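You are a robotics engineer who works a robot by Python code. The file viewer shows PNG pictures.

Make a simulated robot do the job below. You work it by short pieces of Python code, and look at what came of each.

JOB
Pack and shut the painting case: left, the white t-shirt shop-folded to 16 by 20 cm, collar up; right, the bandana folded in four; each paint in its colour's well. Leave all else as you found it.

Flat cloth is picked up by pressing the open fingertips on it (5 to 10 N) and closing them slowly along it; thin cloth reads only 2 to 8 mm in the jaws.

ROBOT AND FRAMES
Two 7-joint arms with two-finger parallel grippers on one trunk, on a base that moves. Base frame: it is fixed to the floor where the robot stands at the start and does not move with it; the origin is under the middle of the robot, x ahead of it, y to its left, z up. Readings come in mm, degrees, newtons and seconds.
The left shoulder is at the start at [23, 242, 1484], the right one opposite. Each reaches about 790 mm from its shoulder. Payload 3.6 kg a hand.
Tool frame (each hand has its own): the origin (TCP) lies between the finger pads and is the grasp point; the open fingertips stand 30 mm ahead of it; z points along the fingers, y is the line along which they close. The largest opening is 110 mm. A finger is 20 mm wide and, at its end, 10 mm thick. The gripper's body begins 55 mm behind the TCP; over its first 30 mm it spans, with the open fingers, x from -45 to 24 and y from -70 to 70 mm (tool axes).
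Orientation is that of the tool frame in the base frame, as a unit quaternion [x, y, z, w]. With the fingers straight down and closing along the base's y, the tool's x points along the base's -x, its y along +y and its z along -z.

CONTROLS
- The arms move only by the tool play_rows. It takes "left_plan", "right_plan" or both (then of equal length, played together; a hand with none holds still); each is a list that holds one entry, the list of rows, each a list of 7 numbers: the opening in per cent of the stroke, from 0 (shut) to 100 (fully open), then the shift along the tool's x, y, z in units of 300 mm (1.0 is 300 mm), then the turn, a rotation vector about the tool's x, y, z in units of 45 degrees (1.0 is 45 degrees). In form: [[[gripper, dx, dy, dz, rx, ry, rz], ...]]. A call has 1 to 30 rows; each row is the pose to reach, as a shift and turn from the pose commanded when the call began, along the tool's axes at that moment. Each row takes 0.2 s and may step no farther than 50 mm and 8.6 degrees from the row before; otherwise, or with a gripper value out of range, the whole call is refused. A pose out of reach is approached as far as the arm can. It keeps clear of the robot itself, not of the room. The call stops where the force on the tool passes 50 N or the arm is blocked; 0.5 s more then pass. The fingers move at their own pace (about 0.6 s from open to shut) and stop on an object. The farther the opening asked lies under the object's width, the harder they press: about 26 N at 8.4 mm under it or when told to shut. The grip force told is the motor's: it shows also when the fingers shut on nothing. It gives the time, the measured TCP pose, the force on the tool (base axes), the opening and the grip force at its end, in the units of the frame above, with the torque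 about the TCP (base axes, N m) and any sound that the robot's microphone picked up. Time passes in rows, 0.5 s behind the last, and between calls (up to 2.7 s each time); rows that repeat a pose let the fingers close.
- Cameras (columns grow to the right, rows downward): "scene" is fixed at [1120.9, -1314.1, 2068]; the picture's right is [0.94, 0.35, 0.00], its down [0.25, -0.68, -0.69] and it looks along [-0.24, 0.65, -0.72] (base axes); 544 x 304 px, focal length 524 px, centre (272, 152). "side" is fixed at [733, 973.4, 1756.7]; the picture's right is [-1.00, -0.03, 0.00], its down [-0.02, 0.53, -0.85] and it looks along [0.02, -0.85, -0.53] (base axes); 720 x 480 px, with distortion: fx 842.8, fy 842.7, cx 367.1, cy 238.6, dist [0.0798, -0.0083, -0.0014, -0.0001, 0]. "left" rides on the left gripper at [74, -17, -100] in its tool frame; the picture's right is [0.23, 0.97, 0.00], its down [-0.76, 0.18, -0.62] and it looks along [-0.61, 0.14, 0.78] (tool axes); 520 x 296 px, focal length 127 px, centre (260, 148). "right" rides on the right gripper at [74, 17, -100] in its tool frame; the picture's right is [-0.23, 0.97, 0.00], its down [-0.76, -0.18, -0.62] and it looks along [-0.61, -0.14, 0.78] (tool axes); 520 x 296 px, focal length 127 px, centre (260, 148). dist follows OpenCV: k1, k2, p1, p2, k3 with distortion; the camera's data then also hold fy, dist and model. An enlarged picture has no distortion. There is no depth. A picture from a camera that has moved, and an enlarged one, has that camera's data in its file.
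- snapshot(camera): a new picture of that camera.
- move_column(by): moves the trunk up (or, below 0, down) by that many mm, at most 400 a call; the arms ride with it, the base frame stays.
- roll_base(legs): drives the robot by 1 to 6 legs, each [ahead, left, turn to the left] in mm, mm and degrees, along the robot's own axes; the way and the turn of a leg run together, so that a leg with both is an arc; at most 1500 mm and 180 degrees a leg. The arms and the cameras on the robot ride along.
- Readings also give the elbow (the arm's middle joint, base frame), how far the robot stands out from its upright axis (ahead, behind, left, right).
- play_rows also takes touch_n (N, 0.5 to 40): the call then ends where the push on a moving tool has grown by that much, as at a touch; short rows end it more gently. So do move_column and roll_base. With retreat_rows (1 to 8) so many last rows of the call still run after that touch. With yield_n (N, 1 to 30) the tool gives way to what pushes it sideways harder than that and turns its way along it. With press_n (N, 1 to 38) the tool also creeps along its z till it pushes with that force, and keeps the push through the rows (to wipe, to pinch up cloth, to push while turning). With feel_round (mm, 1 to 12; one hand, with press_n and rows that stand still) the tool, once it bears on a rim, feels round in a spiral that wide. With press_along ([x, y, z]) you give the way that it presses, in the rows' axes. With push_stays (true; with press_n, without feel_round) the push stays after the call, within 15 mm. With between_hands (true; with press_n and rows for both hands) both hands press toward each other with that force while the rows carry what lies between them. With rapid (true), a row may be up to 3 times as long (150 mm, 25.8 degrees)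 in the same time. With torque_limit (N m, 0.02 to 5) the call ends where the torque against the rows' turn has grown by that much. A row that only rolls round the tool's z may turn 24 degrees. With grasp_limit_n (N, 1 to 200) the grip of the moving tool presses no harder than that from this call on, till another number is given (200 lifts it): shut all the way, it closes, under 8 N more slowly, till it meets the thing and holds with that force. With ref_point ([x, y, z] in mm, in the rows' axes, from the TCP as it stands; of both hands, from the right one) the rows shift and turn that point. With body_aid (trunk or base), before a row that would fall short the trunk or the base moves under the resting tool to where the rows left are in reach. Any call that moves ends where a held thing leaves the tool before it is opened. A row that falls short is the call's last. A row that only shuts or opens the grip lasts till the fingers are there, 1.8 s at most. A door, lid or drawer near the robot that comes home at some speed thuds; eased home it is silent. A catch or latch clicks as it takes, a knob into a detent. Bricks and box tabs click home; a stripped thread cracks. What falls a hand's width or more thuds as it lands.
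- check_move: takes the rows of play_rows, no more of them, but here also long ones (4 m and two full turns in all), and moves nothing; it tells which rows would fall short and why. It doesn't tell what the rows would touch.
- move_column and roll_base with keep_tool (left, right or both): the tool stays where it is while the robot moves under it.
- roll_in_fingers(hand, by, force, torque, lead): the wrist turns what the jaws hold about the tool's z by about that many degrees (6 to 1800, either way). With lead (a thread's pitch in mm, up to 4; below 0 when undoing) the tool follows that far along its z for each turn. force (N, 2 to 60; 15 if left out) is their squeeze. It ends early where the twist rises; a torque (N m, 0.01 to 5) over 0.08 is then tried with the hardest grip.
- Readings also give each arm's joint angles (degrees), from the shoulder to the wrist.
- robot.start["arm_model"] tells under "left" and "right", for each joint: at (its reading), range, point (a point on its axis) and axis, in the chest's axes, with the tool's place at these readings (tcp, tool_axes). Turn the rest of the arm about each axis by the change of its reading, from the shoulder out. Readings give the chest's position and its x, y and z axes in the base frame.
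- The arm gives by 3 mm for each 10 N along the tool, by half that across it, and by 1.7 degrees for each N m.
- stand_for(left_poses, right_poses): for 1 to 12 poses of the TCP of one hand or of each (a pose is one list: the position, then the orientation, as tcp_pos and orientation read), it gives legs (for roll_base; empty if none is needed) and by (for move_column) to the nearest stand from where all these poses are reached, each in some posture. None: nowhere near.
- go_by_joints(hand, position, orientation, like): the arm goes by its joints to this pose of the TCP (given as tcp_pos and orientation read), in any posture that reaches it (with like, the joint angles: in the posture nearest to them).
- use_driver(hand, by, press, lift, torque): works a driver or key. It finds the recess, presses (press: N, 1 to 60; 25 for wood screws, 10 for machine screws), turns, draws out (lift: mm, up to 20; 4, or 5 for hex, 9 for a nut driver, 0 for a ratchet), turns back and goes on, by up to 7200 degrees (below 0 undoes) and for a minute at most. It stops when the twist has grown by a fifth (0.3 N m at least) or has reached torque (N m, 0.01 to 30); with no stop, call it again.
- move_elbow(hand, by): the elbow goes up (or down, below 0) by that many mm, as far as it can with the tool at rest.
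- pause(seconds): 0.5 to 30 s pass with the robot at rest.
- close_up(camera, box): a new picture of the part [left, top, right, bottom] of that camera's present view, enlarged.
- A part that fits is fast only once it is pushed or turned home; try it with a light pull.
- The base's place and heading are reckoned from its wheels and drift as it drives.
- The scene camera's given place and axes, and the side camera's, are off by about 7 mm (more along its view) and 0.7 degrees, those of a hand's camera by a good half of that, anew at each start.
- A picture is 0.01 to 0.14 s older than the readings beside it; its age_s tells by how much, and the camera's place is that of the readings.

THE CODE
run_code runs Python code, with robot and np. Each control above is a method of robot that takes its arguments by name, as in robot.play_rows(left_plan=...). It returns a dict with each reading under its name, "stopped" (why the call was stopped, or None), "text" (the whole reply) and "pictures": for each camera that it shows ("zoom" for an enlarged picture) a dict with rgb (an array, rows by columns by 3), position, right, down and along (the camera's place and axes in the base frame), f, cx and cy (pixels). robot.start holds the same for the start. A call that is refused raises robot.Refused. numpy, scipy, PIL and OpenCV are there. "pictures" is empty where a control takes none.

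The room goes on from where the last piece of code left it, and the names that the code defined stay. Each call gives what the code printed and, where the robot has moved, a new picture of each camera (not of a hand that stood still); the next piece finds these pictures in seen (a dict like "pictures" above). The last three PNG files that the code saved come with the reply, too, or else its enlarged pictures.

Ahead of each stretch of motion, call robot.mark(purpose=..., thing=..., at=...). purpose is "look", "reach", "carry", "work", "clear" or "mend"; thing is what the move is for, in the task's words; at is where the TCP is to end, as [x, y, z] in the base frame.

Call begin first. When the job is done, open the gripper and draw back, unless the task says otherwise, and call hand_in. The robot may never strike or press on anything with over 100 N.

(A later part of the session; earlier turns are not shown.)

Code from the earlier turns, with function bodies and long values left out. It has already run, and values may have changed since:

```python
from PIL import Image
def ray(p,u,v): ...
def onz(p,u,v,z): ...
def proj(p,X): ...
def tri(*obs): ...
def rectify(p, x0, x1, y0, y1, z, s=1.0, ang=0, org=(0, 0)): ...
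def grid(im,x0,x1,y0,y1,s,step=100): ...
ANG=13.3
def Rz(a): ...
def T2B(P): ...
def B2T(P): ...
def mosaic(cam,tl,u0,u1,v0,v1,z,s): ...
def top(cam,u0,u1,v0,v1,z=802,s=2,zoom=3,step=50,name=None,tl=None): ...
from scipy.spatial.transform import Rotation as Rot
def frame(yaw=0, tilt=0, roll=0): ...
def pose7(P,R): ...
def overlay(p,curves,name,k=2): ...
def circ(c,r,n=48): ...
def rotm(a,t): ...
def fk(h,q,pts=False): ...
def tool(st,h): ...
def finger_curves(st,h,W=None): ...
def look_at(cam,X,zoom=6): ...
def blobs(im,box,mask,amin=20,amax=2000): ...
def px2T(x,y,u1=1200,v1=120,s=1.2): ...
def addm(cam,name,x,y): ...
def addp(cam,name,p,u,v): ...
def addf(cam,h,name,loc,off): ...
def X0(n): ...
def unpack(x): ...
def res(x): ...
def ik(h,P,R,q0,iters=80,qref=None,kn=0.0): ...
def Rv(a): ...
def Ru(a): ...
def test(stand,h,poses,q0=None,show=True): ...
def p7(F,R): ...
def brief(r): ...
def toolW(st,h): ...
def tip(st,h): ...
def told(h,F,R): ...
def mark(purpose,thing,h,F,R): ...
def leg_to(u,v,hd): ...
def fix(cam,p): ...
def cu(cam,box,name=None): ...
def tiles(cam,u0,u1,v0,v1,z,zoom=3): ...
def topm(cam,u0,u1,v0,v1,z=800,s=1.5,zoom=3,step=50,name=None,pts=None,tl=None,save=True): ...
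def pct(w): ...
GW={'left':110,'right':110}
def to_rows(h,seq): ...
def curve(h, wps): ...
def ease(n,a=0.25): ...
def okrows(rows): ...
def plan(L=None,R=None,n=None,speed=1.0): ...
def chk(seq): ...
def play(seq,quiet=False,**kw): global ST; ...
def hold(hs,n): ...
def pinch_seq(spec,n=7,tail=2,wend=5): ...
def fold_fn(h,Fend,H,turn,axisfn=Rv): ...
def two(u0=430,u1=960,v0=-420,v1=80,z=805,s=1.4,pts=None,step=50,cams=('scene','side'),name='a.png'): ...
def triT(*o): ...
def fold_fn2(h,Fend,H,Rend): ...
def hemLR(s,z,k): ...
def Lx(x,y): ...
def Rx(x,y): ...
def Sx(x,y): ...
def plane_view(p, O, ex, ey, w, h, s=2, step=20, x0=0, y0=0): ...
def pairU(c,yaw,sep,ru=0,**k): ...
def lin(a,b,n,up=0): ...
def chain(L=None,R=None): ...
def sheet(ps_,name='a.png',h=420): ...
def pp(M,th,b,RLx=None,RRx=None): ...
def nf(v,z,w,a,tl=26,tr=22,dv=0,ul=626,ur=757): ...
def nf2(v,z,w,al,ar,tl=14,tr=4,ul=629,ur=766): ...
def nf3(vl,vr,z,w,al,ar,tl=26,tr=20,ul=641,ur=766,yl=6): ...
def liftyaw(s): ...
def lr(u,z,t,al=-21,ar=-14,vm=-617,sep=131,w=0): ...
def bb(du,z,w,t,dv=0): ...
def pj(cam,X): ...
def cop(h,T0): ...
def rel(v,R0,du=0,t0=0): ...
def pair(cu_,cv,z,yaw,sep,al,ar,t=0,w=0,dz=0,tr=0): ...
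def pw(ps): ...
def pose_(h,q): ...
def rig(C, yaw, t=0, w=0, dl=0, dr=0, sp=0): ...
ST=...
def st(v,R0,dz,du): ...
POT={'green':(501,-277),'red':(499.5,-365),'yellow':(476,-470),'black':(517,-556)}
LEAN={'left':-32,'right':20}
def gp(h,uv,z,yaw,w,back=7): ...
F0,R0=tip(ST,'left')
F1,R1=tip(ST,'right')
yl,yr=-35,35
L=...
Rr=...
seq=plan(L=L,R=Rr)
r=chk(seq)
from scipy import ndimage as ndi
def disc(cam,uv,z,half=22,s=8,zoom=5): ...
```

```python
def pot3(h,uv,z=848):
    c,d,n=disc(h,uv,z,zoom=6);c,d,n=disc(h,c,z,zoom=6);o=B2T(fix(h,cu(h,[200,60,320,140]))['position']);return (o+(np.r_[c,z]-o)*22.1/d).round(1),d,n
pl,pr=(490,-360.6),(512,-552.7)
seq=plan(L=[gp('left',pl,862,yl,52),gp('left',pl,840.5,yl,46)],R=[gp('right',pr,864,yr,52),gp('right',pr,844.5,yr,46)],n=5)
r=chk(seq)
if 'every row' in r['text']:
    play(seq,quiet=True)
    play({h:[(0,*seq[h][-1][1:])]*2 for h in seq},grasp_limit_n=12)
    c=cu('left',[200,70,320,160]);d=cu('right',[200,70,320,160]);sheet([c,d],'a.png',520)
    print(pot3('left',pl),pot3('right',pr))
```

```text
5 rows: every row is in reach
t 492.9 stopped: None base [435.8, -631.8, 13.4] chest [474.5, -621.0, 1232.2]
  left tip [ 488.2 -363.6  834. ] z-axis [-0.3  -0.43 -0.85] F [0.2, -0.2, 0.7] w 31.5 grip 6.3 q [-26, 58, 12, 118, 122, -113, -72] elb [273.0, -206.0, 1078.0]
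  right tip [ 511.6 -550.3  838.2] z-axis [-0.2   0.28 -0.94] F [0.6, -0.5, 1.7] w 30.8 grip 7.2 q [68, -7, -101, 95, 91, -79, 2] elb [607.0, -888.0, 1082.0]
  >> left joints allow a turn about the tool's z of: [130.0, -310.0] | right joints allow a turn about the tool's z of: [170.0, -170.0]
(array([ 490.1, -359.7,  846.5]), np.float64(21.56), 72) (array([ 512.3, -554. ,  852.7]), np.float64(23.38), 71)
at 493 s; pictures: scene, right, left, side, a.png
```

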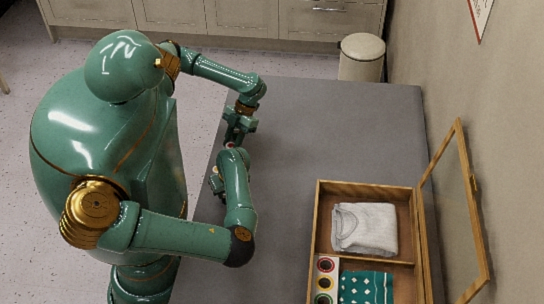

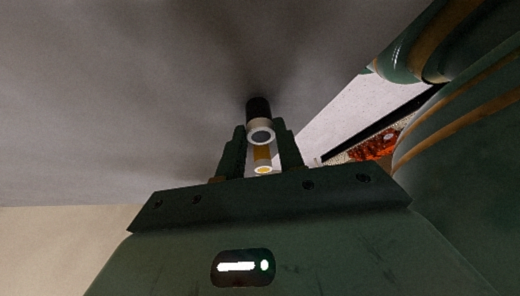

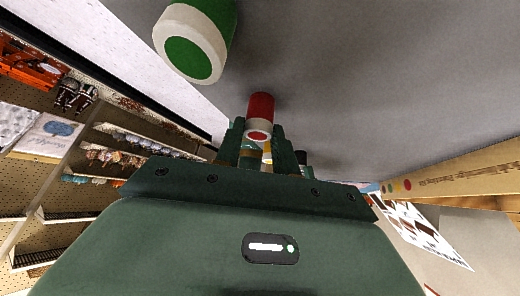

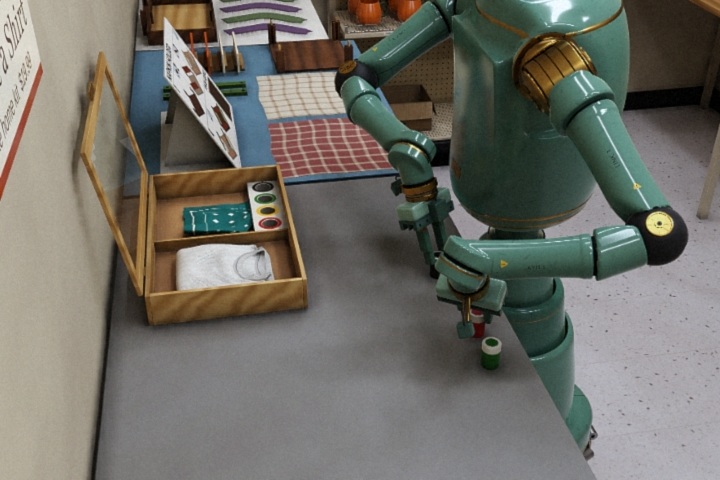

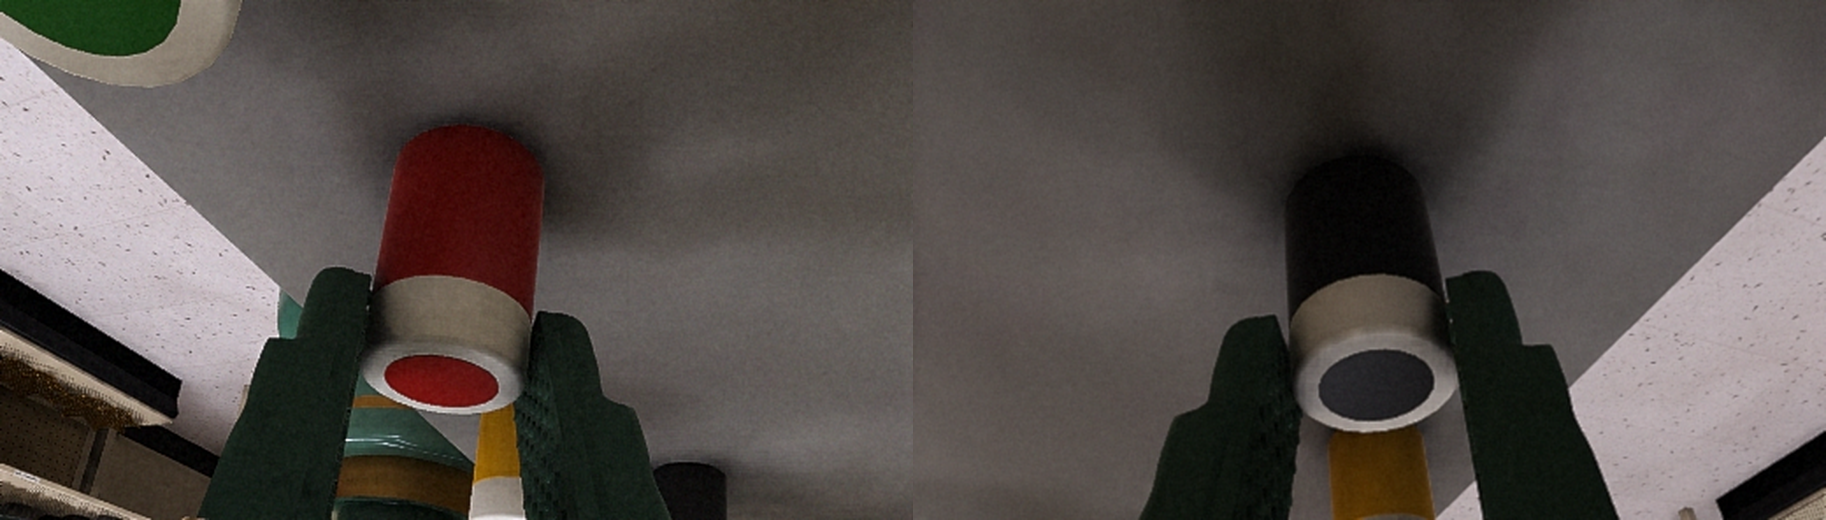

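```python
INH={}
def inhand(h,top):
    F,R=tip(ST,h);Rt=Rz(-ANG)@R;INH[h]=(Rt.T@(np.array(top)-F),Rt.T@np.array([0,0,1.]));print(h,INH[h][0].round(1),INH[h][1].round(3))
def potpose(h,top,yaw,w=0):
    R=Rz(yaw)@Ru(LEAN[h])@frame(-90 if h=='left' else 90);Rt=Rz(-ANG)@R
    up=Rt@INH[h][1];ax=np.cross(up,[0,0,1.]);Rt=Rot.from_rotvec(ax).as_matrix()@Rt
    return (w,np.array(top,float)-Rt@INH[h][0],Rz(ANG)@Rt)
inhand('left',[490.1,-359.7,846.5]);inhand('right',[512.3,-554,852.7])
L=[potpose('left',(492,-362,885),yl),potpose('left',(545,-425,935),yl*.8),potpose('left',(690,-600,955),yl*.4),potpose('left',(810,-748,942),0),potpose('left',(823,-760,912),0),potpose('left',(823,-760,893),0)]
Rr=[potpose('right',(514,-556,891),yr),potpose('right',(563,-615,938),yr*.8),potpose('right',(700,-775,957),yr*.4),potpose('right',(814,-912,945),0),potpose('right',(826,-923,915),0),potpose('right',(826,-923,896),0)]
seq=plan(L=L,R=Rr);r=chk(seq)
def wellview(h,uv,z=832,half=45,s=8): return topm(h,uv[0]-half,uv[0]+half,uv[1]-half,uv[1]+half,z,s,zoom=4,step=10,save=False)[2]
if 'every row' in r['text']:
    mark('carry','red paint and black paint','left',*potpose('left',(823,-760,854),0)[1:]);play(seq)
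    Image.fromarray(np.hstack([wellview('left',(825,-760)),wellview('right',(825,-924))])).save('a.png')
    c=cu('left',[190,55,330,160]);d=cu('right',[190,55,330,160]);sheet([c,d],'b.png',520)
```

```text
left [ -3.   -0.7 -12.8] [-0.529  0.002 -0.849]
right [ -1.7   1.6 -14.8] [-0.345  0.001 -0.938]
17 rows: every row is in reach
t 496.8 stopped: None base [435.8, -631.8, 13.4] chest [475.0, -621.5, 1232.1]
  left tip [ 823.8 -764.7  878.4] z-axis [ 0.   -0.52 -0.85] F [0.1, 0.1, 0.5] w 31.0 grip 13.4 q [54, 2, -44, 65, 87, -97, -22] elb [585.0, -481.0, 1038.0]
  right tip [ 827.1 -920.4  883.2] z-axis [ 0.    0.35 -0.94] F [0.2, -0.5, -0.1] w 30.6 grip 9.9 q [75, 41, -81, 78, 116, -83, -34] elb [579.0, -1138.0, 1143.0]
  >> left joints allow a turn about the tool's z of: [150.0, -190.0] | right joints allow a turn about the tool's z of: [240.0, -140.0]
at 497 s; pictures: scene, right, left, side, a.png, b.png
```

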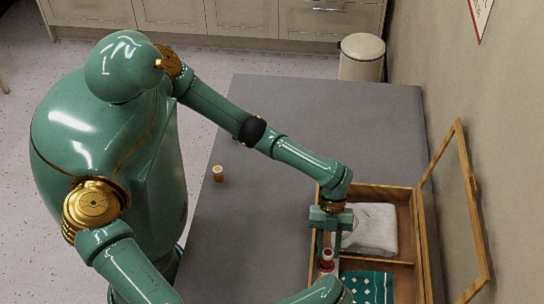

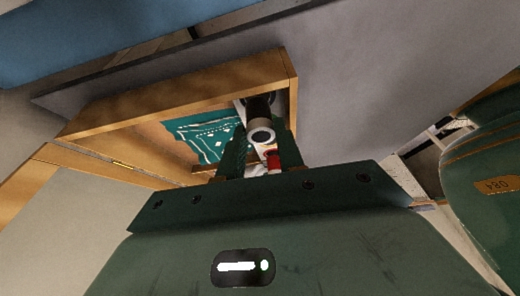

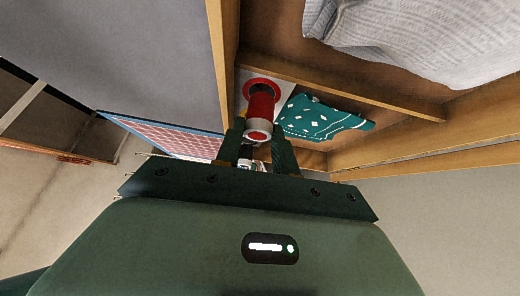

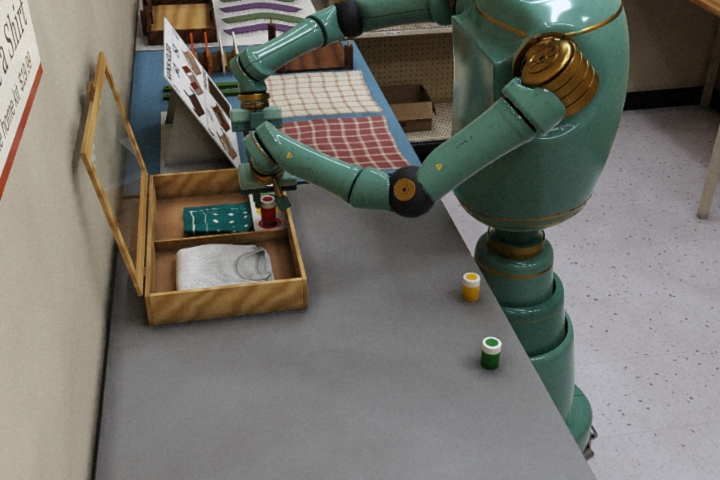

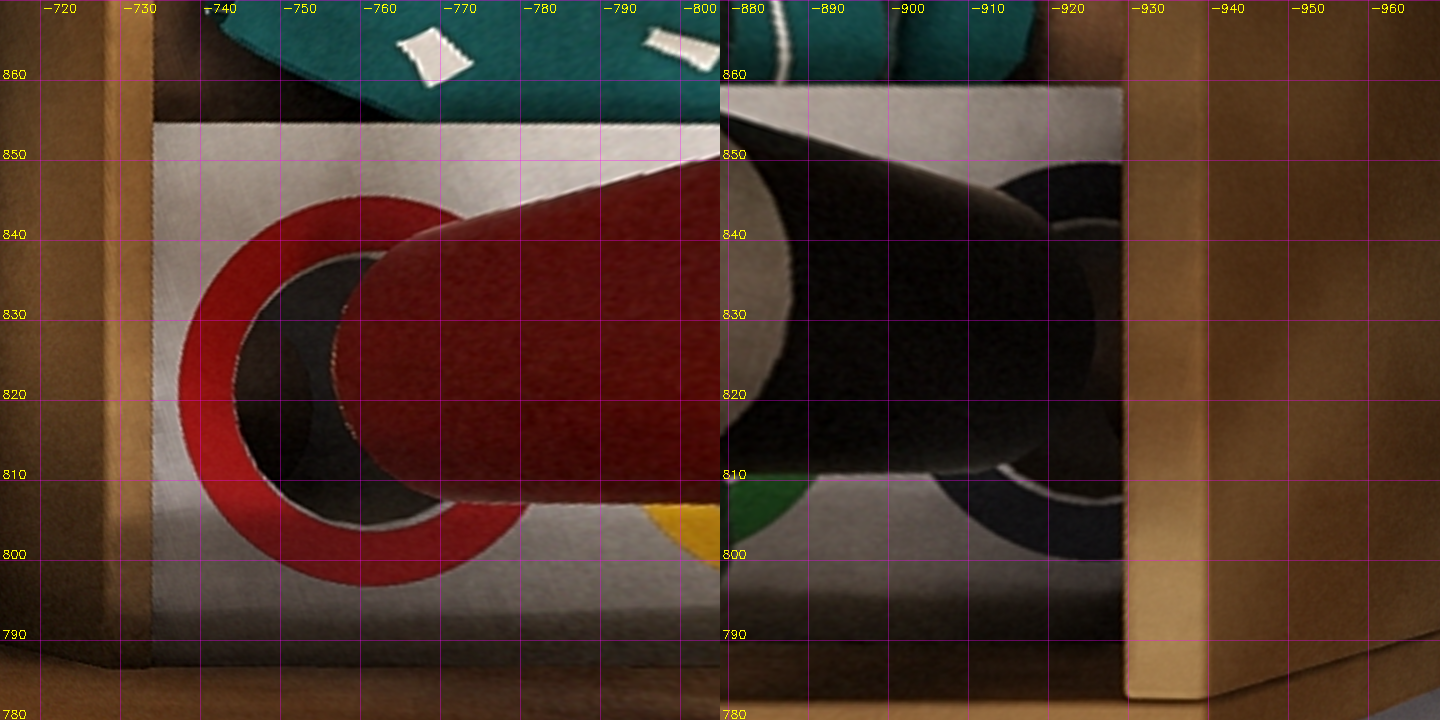

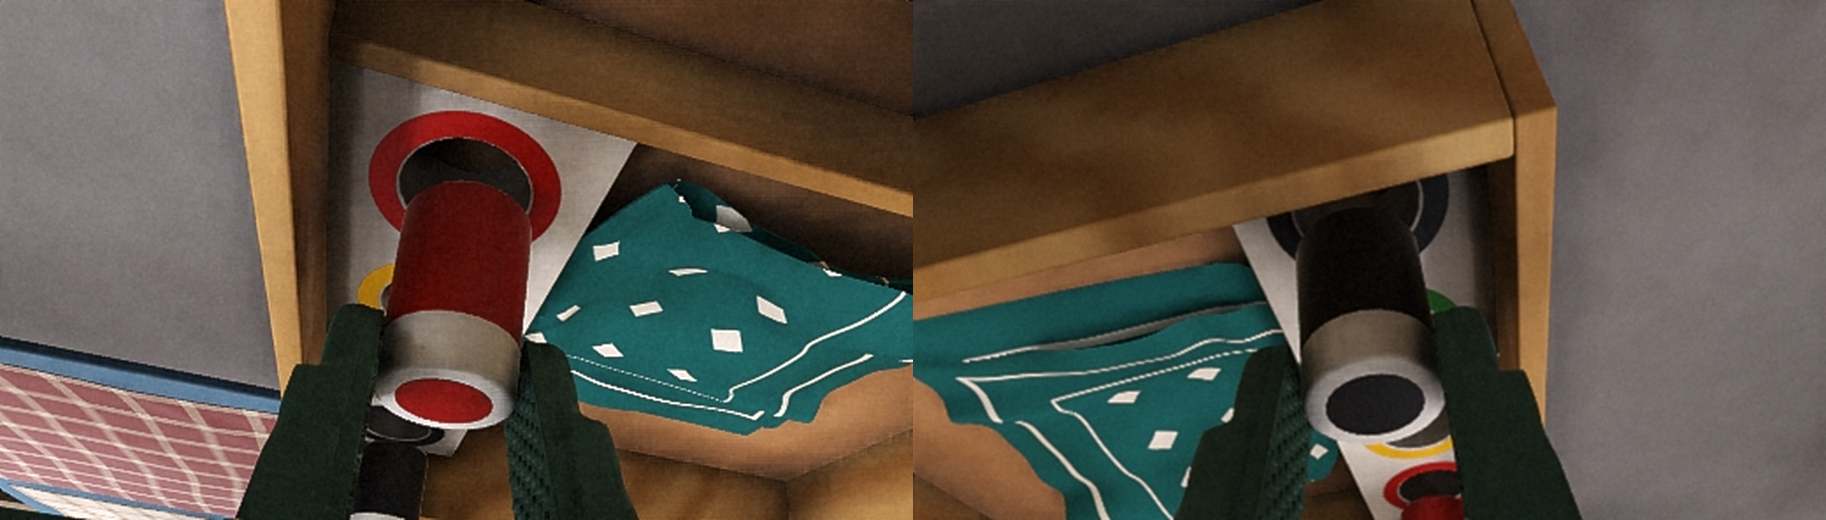

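```python
from scipy.optimize import least_squares
def campos(h): return B2T(fix(h,cu(h,[200,60,320,140]))['position'])
def arcfit(cam,uv,z,r0,angs,dr=4,half=36,s=8,zoom=5,fixr=None,show=None):
    raw=topm(cam,uv[0]-half,uv[0]+half,uv[1]-half,uv[1]+half,z,s,zoom=zoom,save=False)[0].astype(float)
    n=raw.shape[0];g=[ndi.gaussian_filter(raw[...,k],1.5) for k in range(3)];pts=[]
    for t in np.radians(angs):   # 0 = +u, 90 = +v
        rr=np.arange((r0-dr)*s,(r0+dr)*s,.5);p=np.array([ndi.map_coordinates(c,[n/2-.5-rr*np.cos(t),n/2-.5-rr*np.sin(t)],order=1) for c in g])
        gr=np.linalg.norm(np.gradient(p,axis=1),axis=0);i=np.argmax(gr);pts.append((uv[0]+rr[i]/s*np.cos(t),uv[1]+rr[i]/s*np.sin(t)))
    pts=np.array(pts);f=least_squares(lambda x:np.linalg.norm(pts-x[:2],axis=1)-(fixr or x[2]),[uv[0],uv[1],r0],loss='soft_l1',f_scale=.15)
    return f.x[:2].round(2),round(2*(fixr or f.x[2]),2),round(float(np.median(np.abs(f.fun))),2)
print('side ring green',arcfit('side',(827.6,-876),832,24.3,np.arange(0,360,6),zoom=6))
print('side ring yellow',arcfit('side',(827.6,-822),832,24.3,np.r_[np.arange(-130,-20,5),np.arange(200,230,5)],zoom=6))
print('scene ring yellow',arcfit('scene',(827.6,-822),832,24.3,np.arange(0,360,6),zoom=6))
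print('left ring',arcfit('left',(821.1,-761.6),832,24.3,np.arange(-20,228,4),dr=2.5),campos('left').round(1))
print('right ring',arcfit('right',(824.9,-925.8),832,24.8,np.r_[np.arange(-6,26,2),np.arange(130,186,2)],dr=2.5),campos('right').round(1))
print('left top',pot3('left',(823,-760),893),'right top',pot3('right',(826,-923),896))
print('left base',arcfit('left',(823,-760),846,15,np.arange(10,172,4),dr=3.5),'right base',arcfit('right',(826,-923),849,15,np.arange(-170,-8,4),dr=3.5))
```

```text
side ring green (array([ 829.65, -878.66]), np.float64(48.64), 0.83)
side ring yellow (array([ 825.2 , -826.78]), np.float64(41.16), 1.27)
scene ring yellow (array([ 827.15, -821.14]), np.float64(47.16), 1.75)
left ring (array([ 821.08, -761.62]), np.float64(48.73), 0.03) [ 807.9 -635.8  950.8]
right ring (array([ 824.83, -925.92]), np.float64(49.92), 0.02) [  808.9 -1033.7   979.4]
left top (array([ 823.1, -761.2,  890.6]), np.float64(21.23), 72) right top (array([ 825.5, -923.9,  897.6]), np.float64(22.54), 72)
left base (array([ 822.83, -757.94]), np.float64(31.26), 0.13) right base (array([ 826.54, -922.31]), np.float64(32.36), 0.15)
at 497 s; pictures: 1556_zoom.png, 1557_zoom.png, 1558_zoom.png
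```

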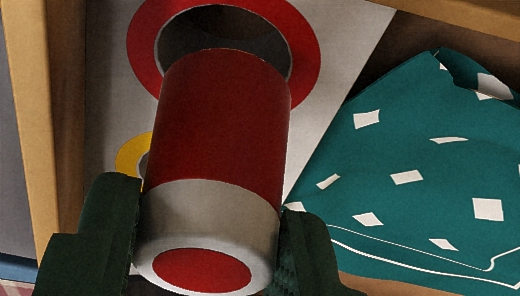

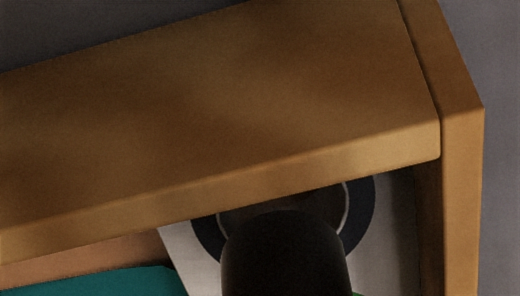

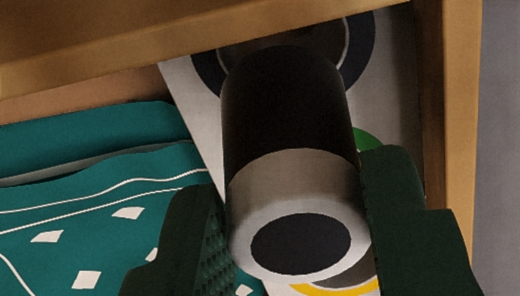

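```python
def down(h,d,depth,n=6):
    F,R=tip(ST,h);s=[.13,.3,.5,.7,.87,1];return [(0,F+np.array([d[0],d[1],0])*min(1,(i+1)/1.5)+[0,0,-depth*x],R) for i,x in enumerate(s)]
seq={'left':down('left',(-2.1,-1.0),40),'right':down('right',(-1.7,-4.5),43.5)}
T0={h:(np.array(ST[h+'_contact_force']),np.array(ST[h+'_torque'])) for h in('left','right')}
z0={h:tip(ST,h)[0][2] for h in seq}
play(seq,touch_n=4)
print({h:round(z0[h]-tip(ST,h)[0][2],1) for h in seq})
c=cu('left',[190,55,330,160]);d=cu('right',[190,55,330,160]);sheet([c,d],'b.png',520)
```

```text
t 499.3 stopped: stopped in row 6 (left hand): the force on the tool changed by as much as was asked; the commanded pose now lies on the row's line, as far along as the tool got base [435.8, -631.8, 13.4] chest [474.7, -621.5, 1232.0]
  left tip [ 821.5 -765.3  844.1] z-axis [-0.   -0.53 -0.85] F [0.0, 0.1, 0.6] w 31.0 grip 13.0 q [52, 1, -44, 60, 84, -92, -27] elb [578.0, -488.0, 1029.0]
  right tip [ 825.  -924.8  845. ] z-axis [ 0.    0.35 -0.94] F [0.3, -0.5, -0.5] w 30.6 grip 9.9 q [71, 40, -81, 74, 114, -79, -38] elb [575.0, -1132.0, 1124.0]
  >> left joints allow a turn about the tool's z of: [140.0, -200.0] | right joints allow a turn about the tool's z of: [240.0, -140.0] | stopped in row 6 (left hand): the force on the tool changed by as much as was asked; the commanded pose now lies on the row's line, as far along as the tool got
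{'left': np.float64(34.3), 'right': np.float64(38.2)}
at 499 s; pictures: scene, right, left, side, b.png
```

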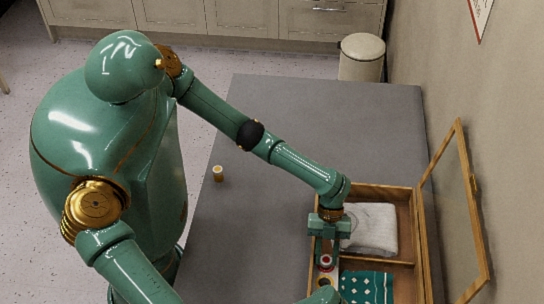

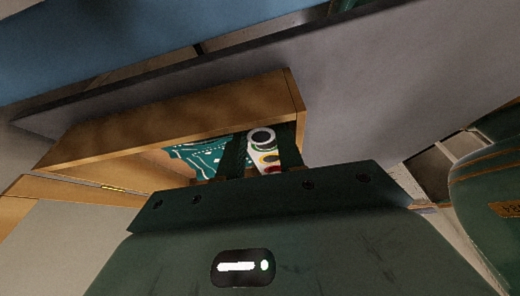

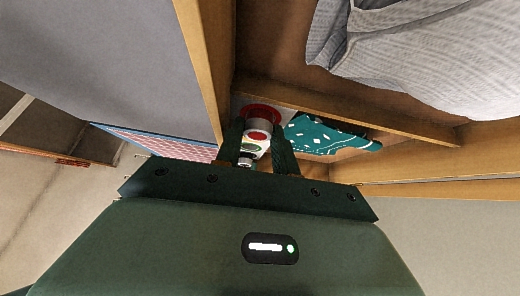

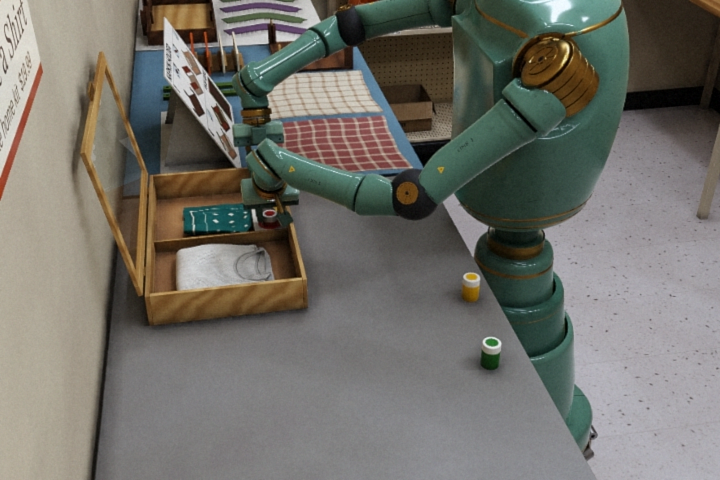

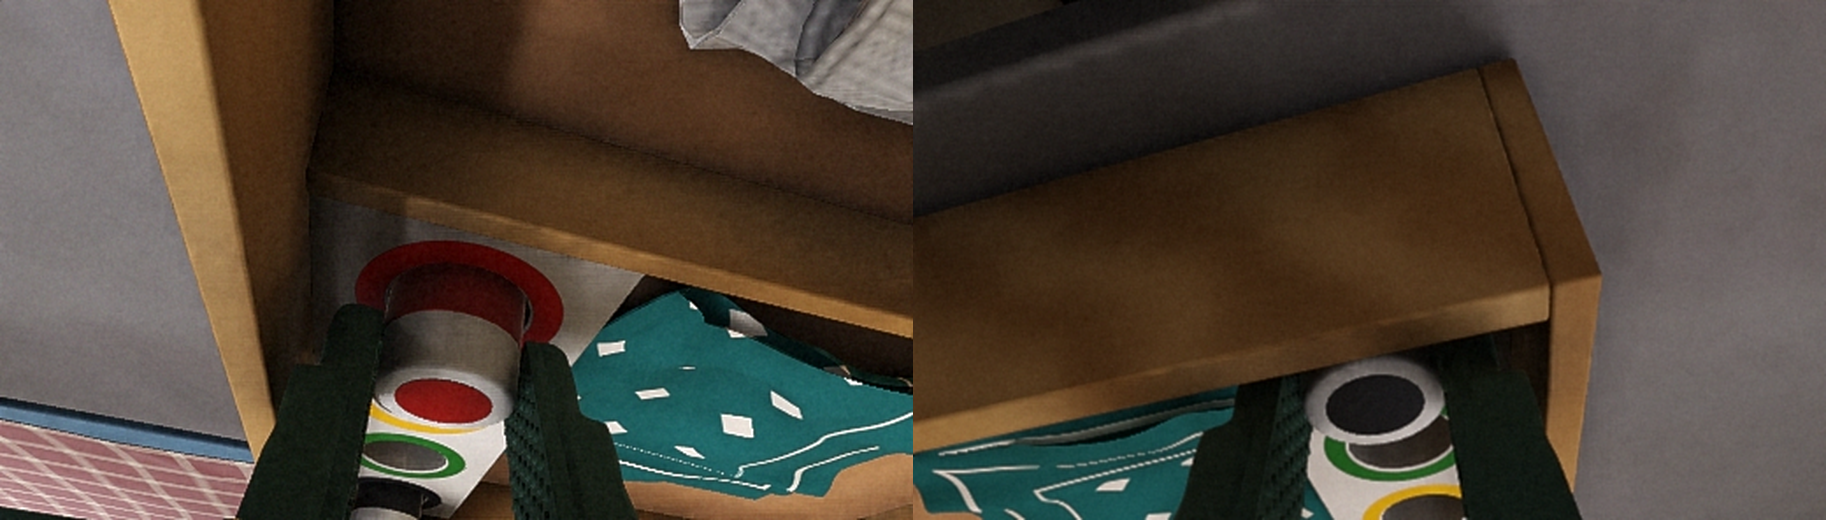

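```python
a=cu('side',[60,40,180,310]);b=cu('scene',[400,105,520,304]);sheet([a,b],'a.png',600)
a2=cu('side',[70,85,130,145]);b2=cu('scene',[450,160,500,205]);sheet([a2,b2],'b.png',600)
print(a['rgb'].shape,b['rgb'].shape)
```

```text
(482, 720, 3) (304, 544, 3)
at 499 s; pictures: a.png, b.png
```

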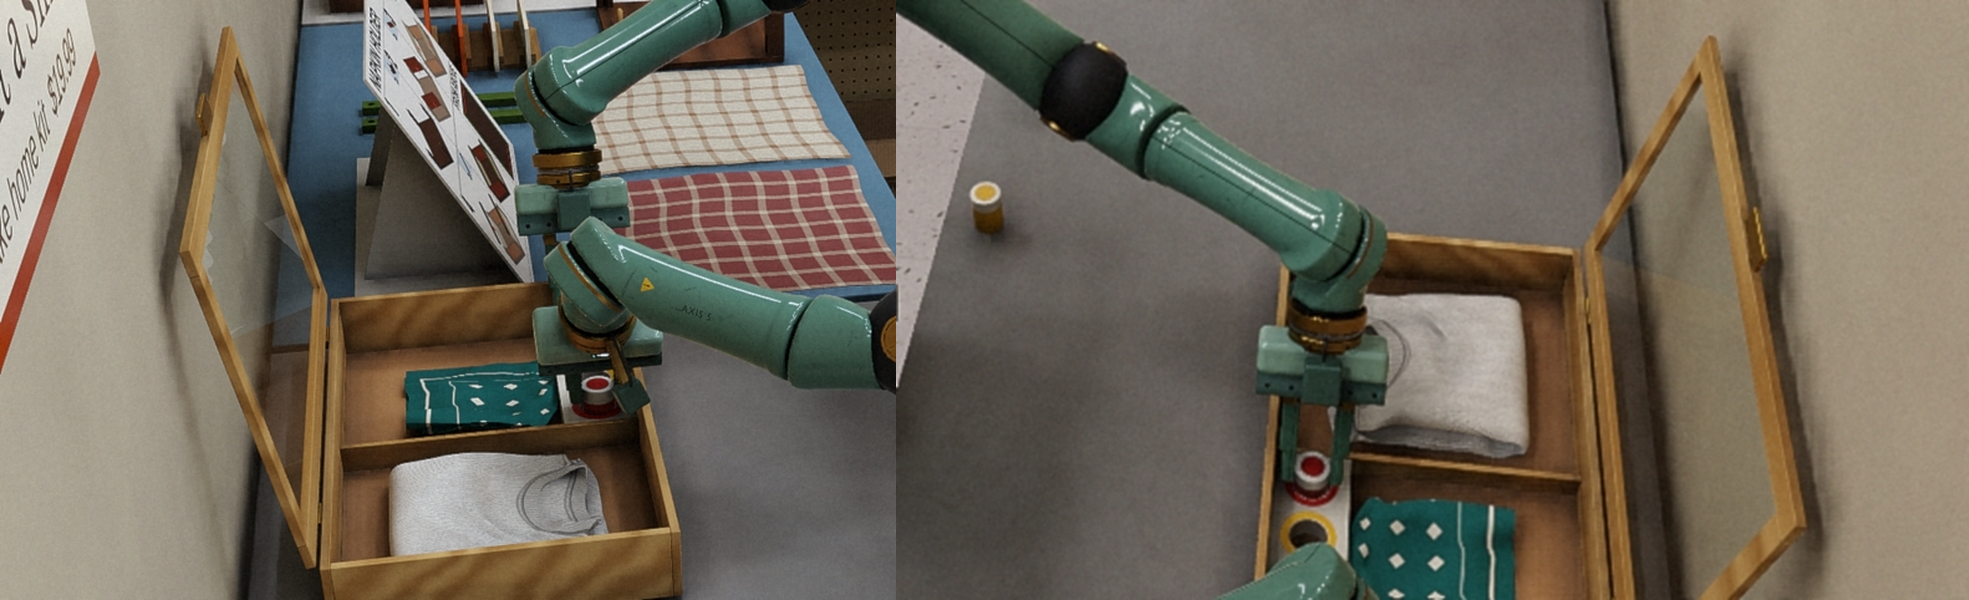

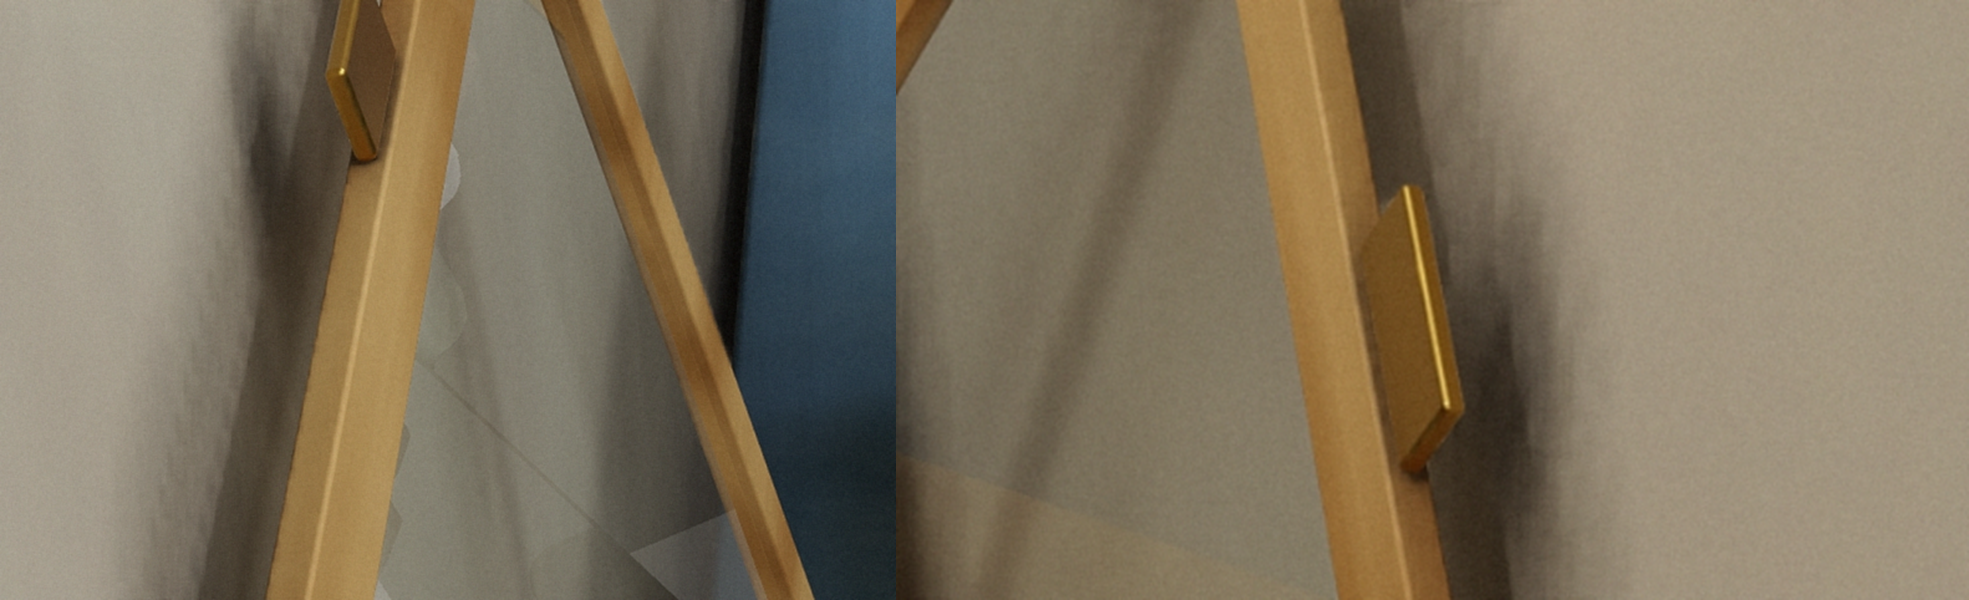

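```python
ka=482/600;kb=304/600;wa=896
A=fix('side',a);B=fix('scene',b);A2=fix('side',a2);B2=fix('scene',b2);k2=a2['rgb'].shape[0]/600;print(a2['rgb'].shape)
a3=cu('side',[72,72,112,112]);b3=cu('scene',[455,165,495,200]);sheet([a3,b3],'b.png',600)
a4=cu('side',[70,135,110,175]);b4=cu('scene',[440,105,480,140]);sheet([a4,b4],'a.png',600)
a5=cu('side',[125,272,175,312]);b5=cu('scene',[395,170,440,215]);sheet([a5,b5],'c.png',600)
```

```text
(482, 720, 3)
at 499 s; pictures: b.png, a.png, c.png
```

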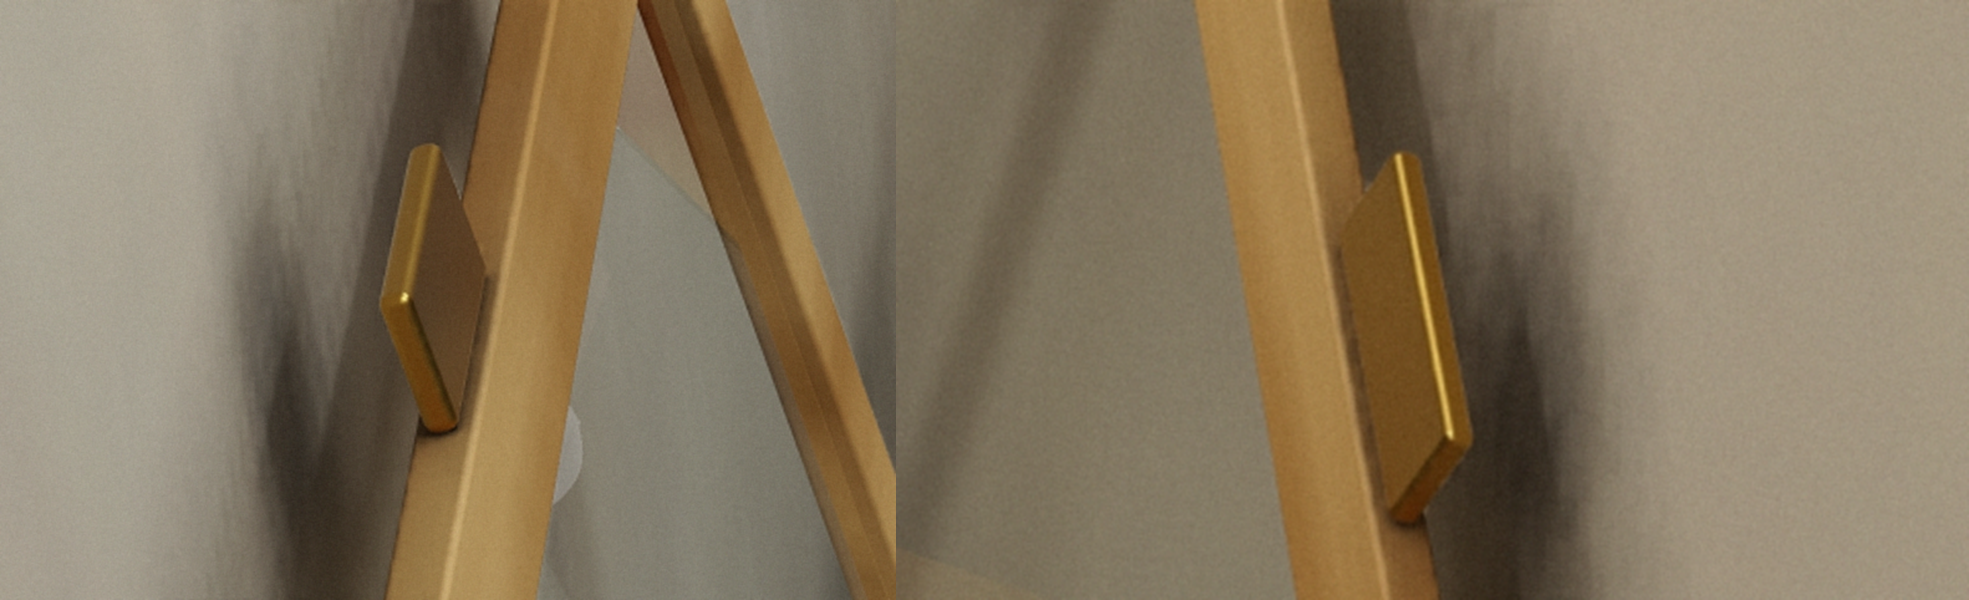

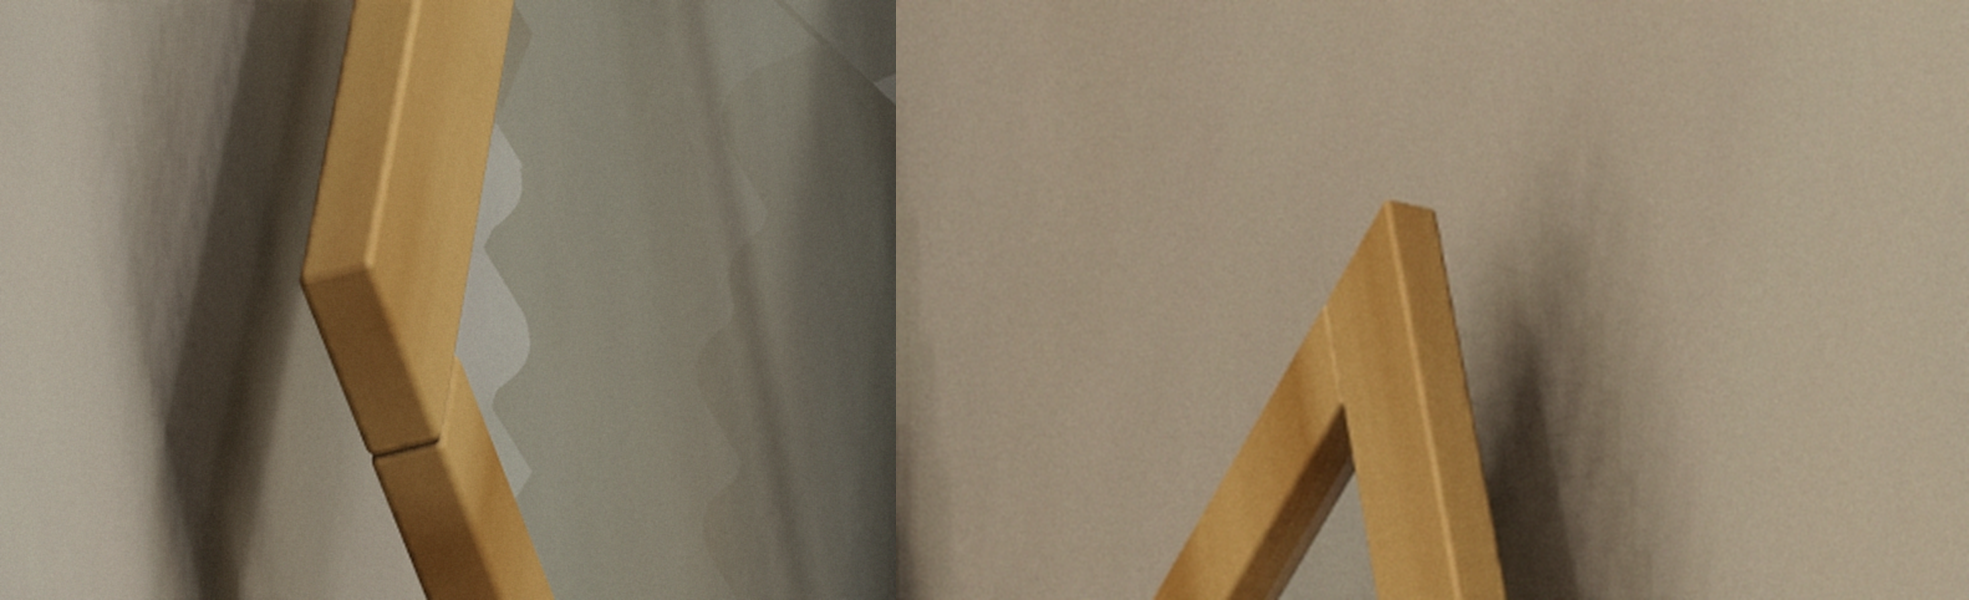

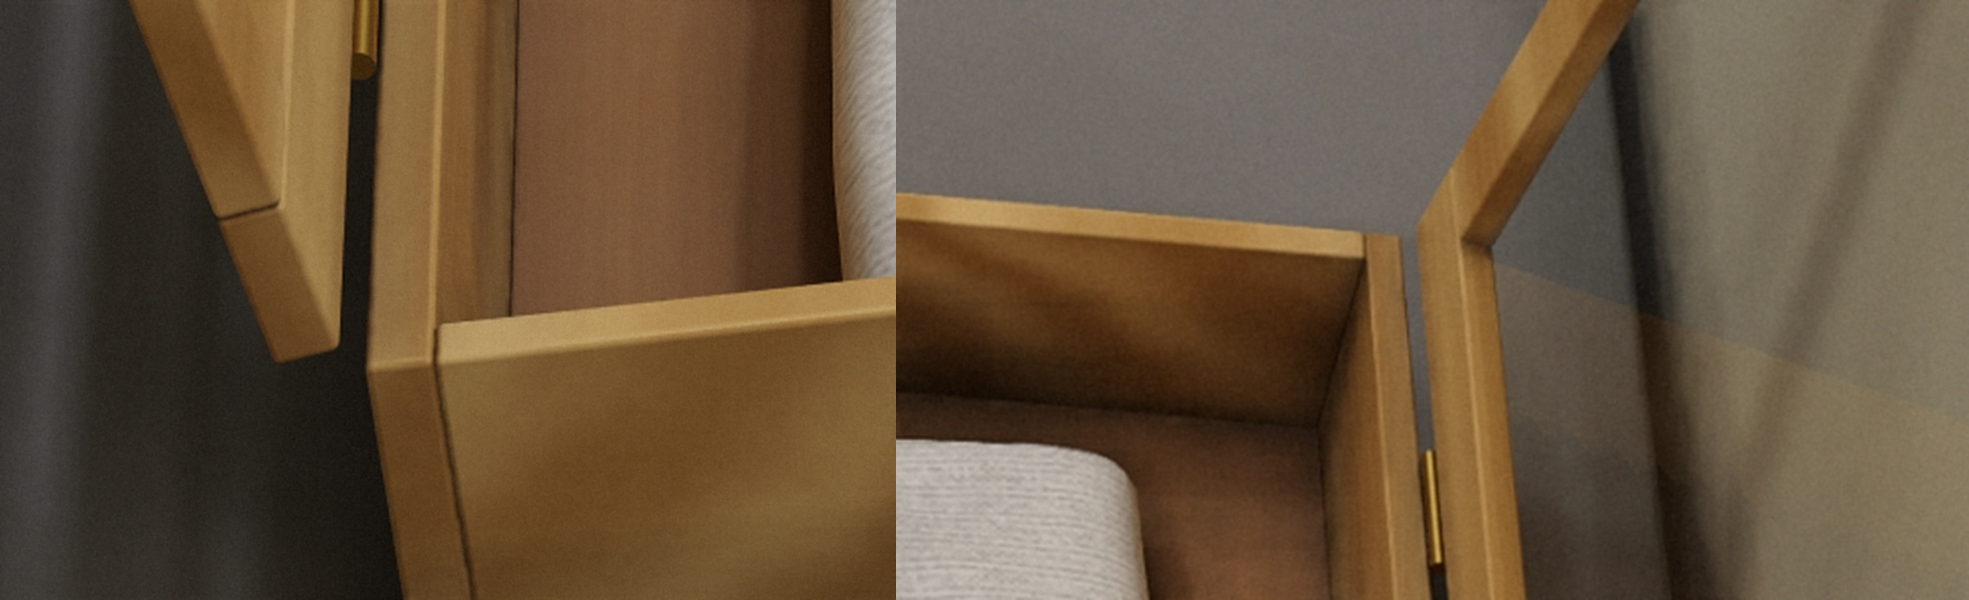

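```python
def t2(pa,pb,xa,xb): return triT((fix('side',pa),xa[0]*ka,xa[1]*ka),(fix('scene',pb),(xb[0]-wa)*kb,xb[1]*kb))
print('tab top left',t2(a3,b3,(394,302),(1407,156)))
print('tab top right',t2(a3,b3,(425,147),(1461,440)))
print('tab base left(inner)',t2(a3,b3,(456,428),(1341,252)))
print('tab base right(inner)',t2(a3,b3,(487,270),(1391,517)))
print('lid corner inner',t2(a4,b4,(370,266),(1389,202)),'outer',t2(a4,b4,(302,280),(1435,211)))
print('lid foot inner',t2(a5,b5,(338,348),(1418,225)),'case corner',t2(a5,b5,(369,372),(1400,237)),'hinge end',t2(a5,b5,(363,67),(1429,452)))
Rl=lambda phi:Rv(90-phi)@frame(180)
def lidpose(th,phi,r=304,off=7,back=6,H=(1079.5,869),v=-732,w=0):
    t=np.radians(th);P=np.array([H[0]-r*np.cos(t)+off*np.sin(t),v,H[1]+r*np.sin(t)+off*np.cos(t)]);R=Rl(phi);return (w,P+back*(Rz(-ANG)@R[:,2]),R)
qs=[lidpose(102,0),lidpose(60,5),lidpose(25,15),lidpose(0,22)];print([q[1].round() for q in qs])
r=robot.stand_for(right_poses=[pose_('right',q) for q in qs]);print(r['text'])
r=robot.stand_for(left_poses=[pose_('left',q) for q in qs]);print(r['text'])
print({k:v for k,v in ST.items() if 'stand' in k or 'out' in k or 'chest' in k})
```

```text
tab top left (array([1135.3, -708.3, 1172.7]), [0.2, 0.2])
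tab top right (array([1135. , -757.1, 1173. ]), [0.2, 0.2])
tab base left(inner) (array([1131. , -710.4, 1155.4]), [0.1, 0.1])
tab base right(inner) (array([1130.4, -757. , 1156.8]), [0.3, 0.3])
lid corner inner (array([1129.8, -497.9, 1155.5]), [0.3, 0.3]) outer (array([1136.8, -497.9, 1154.5]), [0.2, 0.2])
lid foot inner (array([1079.4, -497.4,  870.8]), [0.2, 0.2]) case corner (array([1076.3, -497.6,  866.6]), [0.1, 0.1]) hinge end (array([1077.8, -559.9,  868.7]), [0.1, 0.1])
[array([1156., -732., 1165.]), array([ 940., -732., 1135.]), array([ 813., -732., 1002.]), array([ 781., -732.,  874.])]
legs: [[0.0, 0.0, 30.0]]
by: 0.0
legs: [[0.0, 0.0, -30.0]]
by: 0.0
{"left joints allow a turn about the tool's z of": [140.0, -200.0], "right joints allow a turn about the tool's z of": [240.0, -140.0], 'stands out': [600.0, 300.0, 310.0, 490.0], 'chest position': [474.7, -621.5, 1232.0], 'chest axes': [[0.9669, 0.2303, -0.1101], [-0.2317, 0.9728, 0.0001], [0.1071, 0.0254, 0.9939]]}
at 499 s; pictures: scene, side
```

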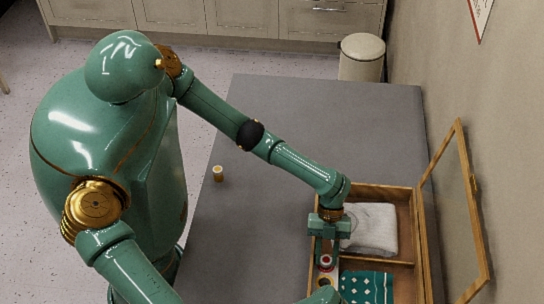

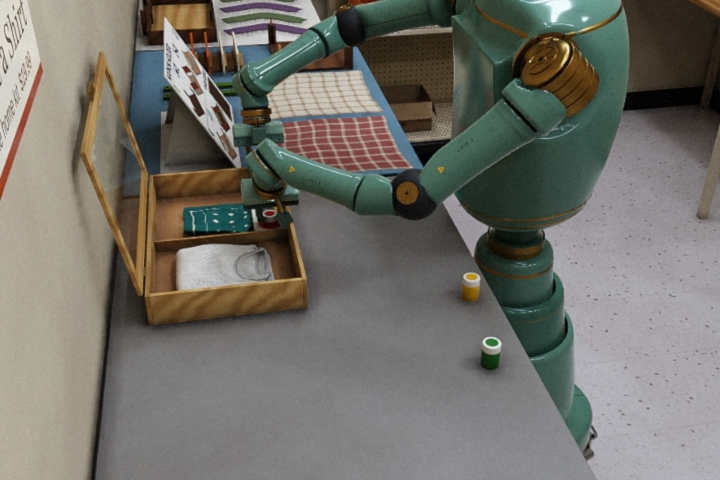

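```python
F0,R0=tip(ST,'left');F1,R1=tip(ST,'right')
mark('clear','red paint and black paint','left',F0+[0,0,25],R0)
op={'left':[(36,F0+[.5,0,0],R0),(36,F0+[.5,0,0],R0)],'right':[(36,F1+[.5,0,0],R1),(36,F1+[.5,0,0],R1)]}
py=(467,-465.5)
L=[(36,F0+[1,2,28],R0),(38,F0+[-8,16,66],R0),gp('left',(650,-610),930,yl/2,46),gp('left',(490,-482),905,yl,52),gp('left',py,884,yl,52)]
Rr=[(36,F1+[1,0,30],R1),(38,F1+[0,-2,75],R1),(50,np.array([835,-945,1010.]),Rv(30)@frame(125)),(66,np.array([860,-960,1090.]),Rv(58)@frame(165)),(70,np.array([875,-962,1120.]),Rl(20))]
seq=plan(L=L,R=Rr);r=chk(seq)
if 'every row' in r['text']:
    play({h:op[h][:1] for h in op},quiet=True,grasp_limit_n=12);print(ST['left_gripper_width'],ST['right_gripper_width'])
    GW['left']=GW['right']=36
    seq=plan(L=L,R=Rr);mark('reach','yellow paint','left',*L[-1][1:]);play(seq)
    print(pot3('left',py,846))
    a=cu('side',[160,165,310,265]);sheet([a],'b.png',600)
```

```text
20 rows: every row is in reach
36.1 35.4
t 504.3 stopped: None base [435.8, -631.8, 13.4] chest [474.5, -621.3, 1232.2]
  left tip [ 464.7 -468.   877.7] z-axis [-0.3  -0.43 -0.85] F [0.4, -0.5, 0.0] w 51.0 grip 0.0 q [-19, 70, -7, 138, 112, -93, -55] elb [317.0, -180.0, 1118.0]
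  right tip [ 874.5 -960.8 1121. ] z-axis [ 0.94 -0.   -0.34] F [0.5, -0.3, -0.1] w 69.5 grip 0.1 q [88, 59, -86, 126, 39, -81, -75] elb [523.0, -1207.0, 1205.0]
  >> left joints allow a turn about the tool's z of: [150.0, -230.0] | right joints allow a turn about the tool's z of: [340.0, -130.0]
(array([ 467.6, -466.3,  846.7]), np.float64(22.25), 72)
at 504 s; pictures: scene, right, left, side, b.png
```

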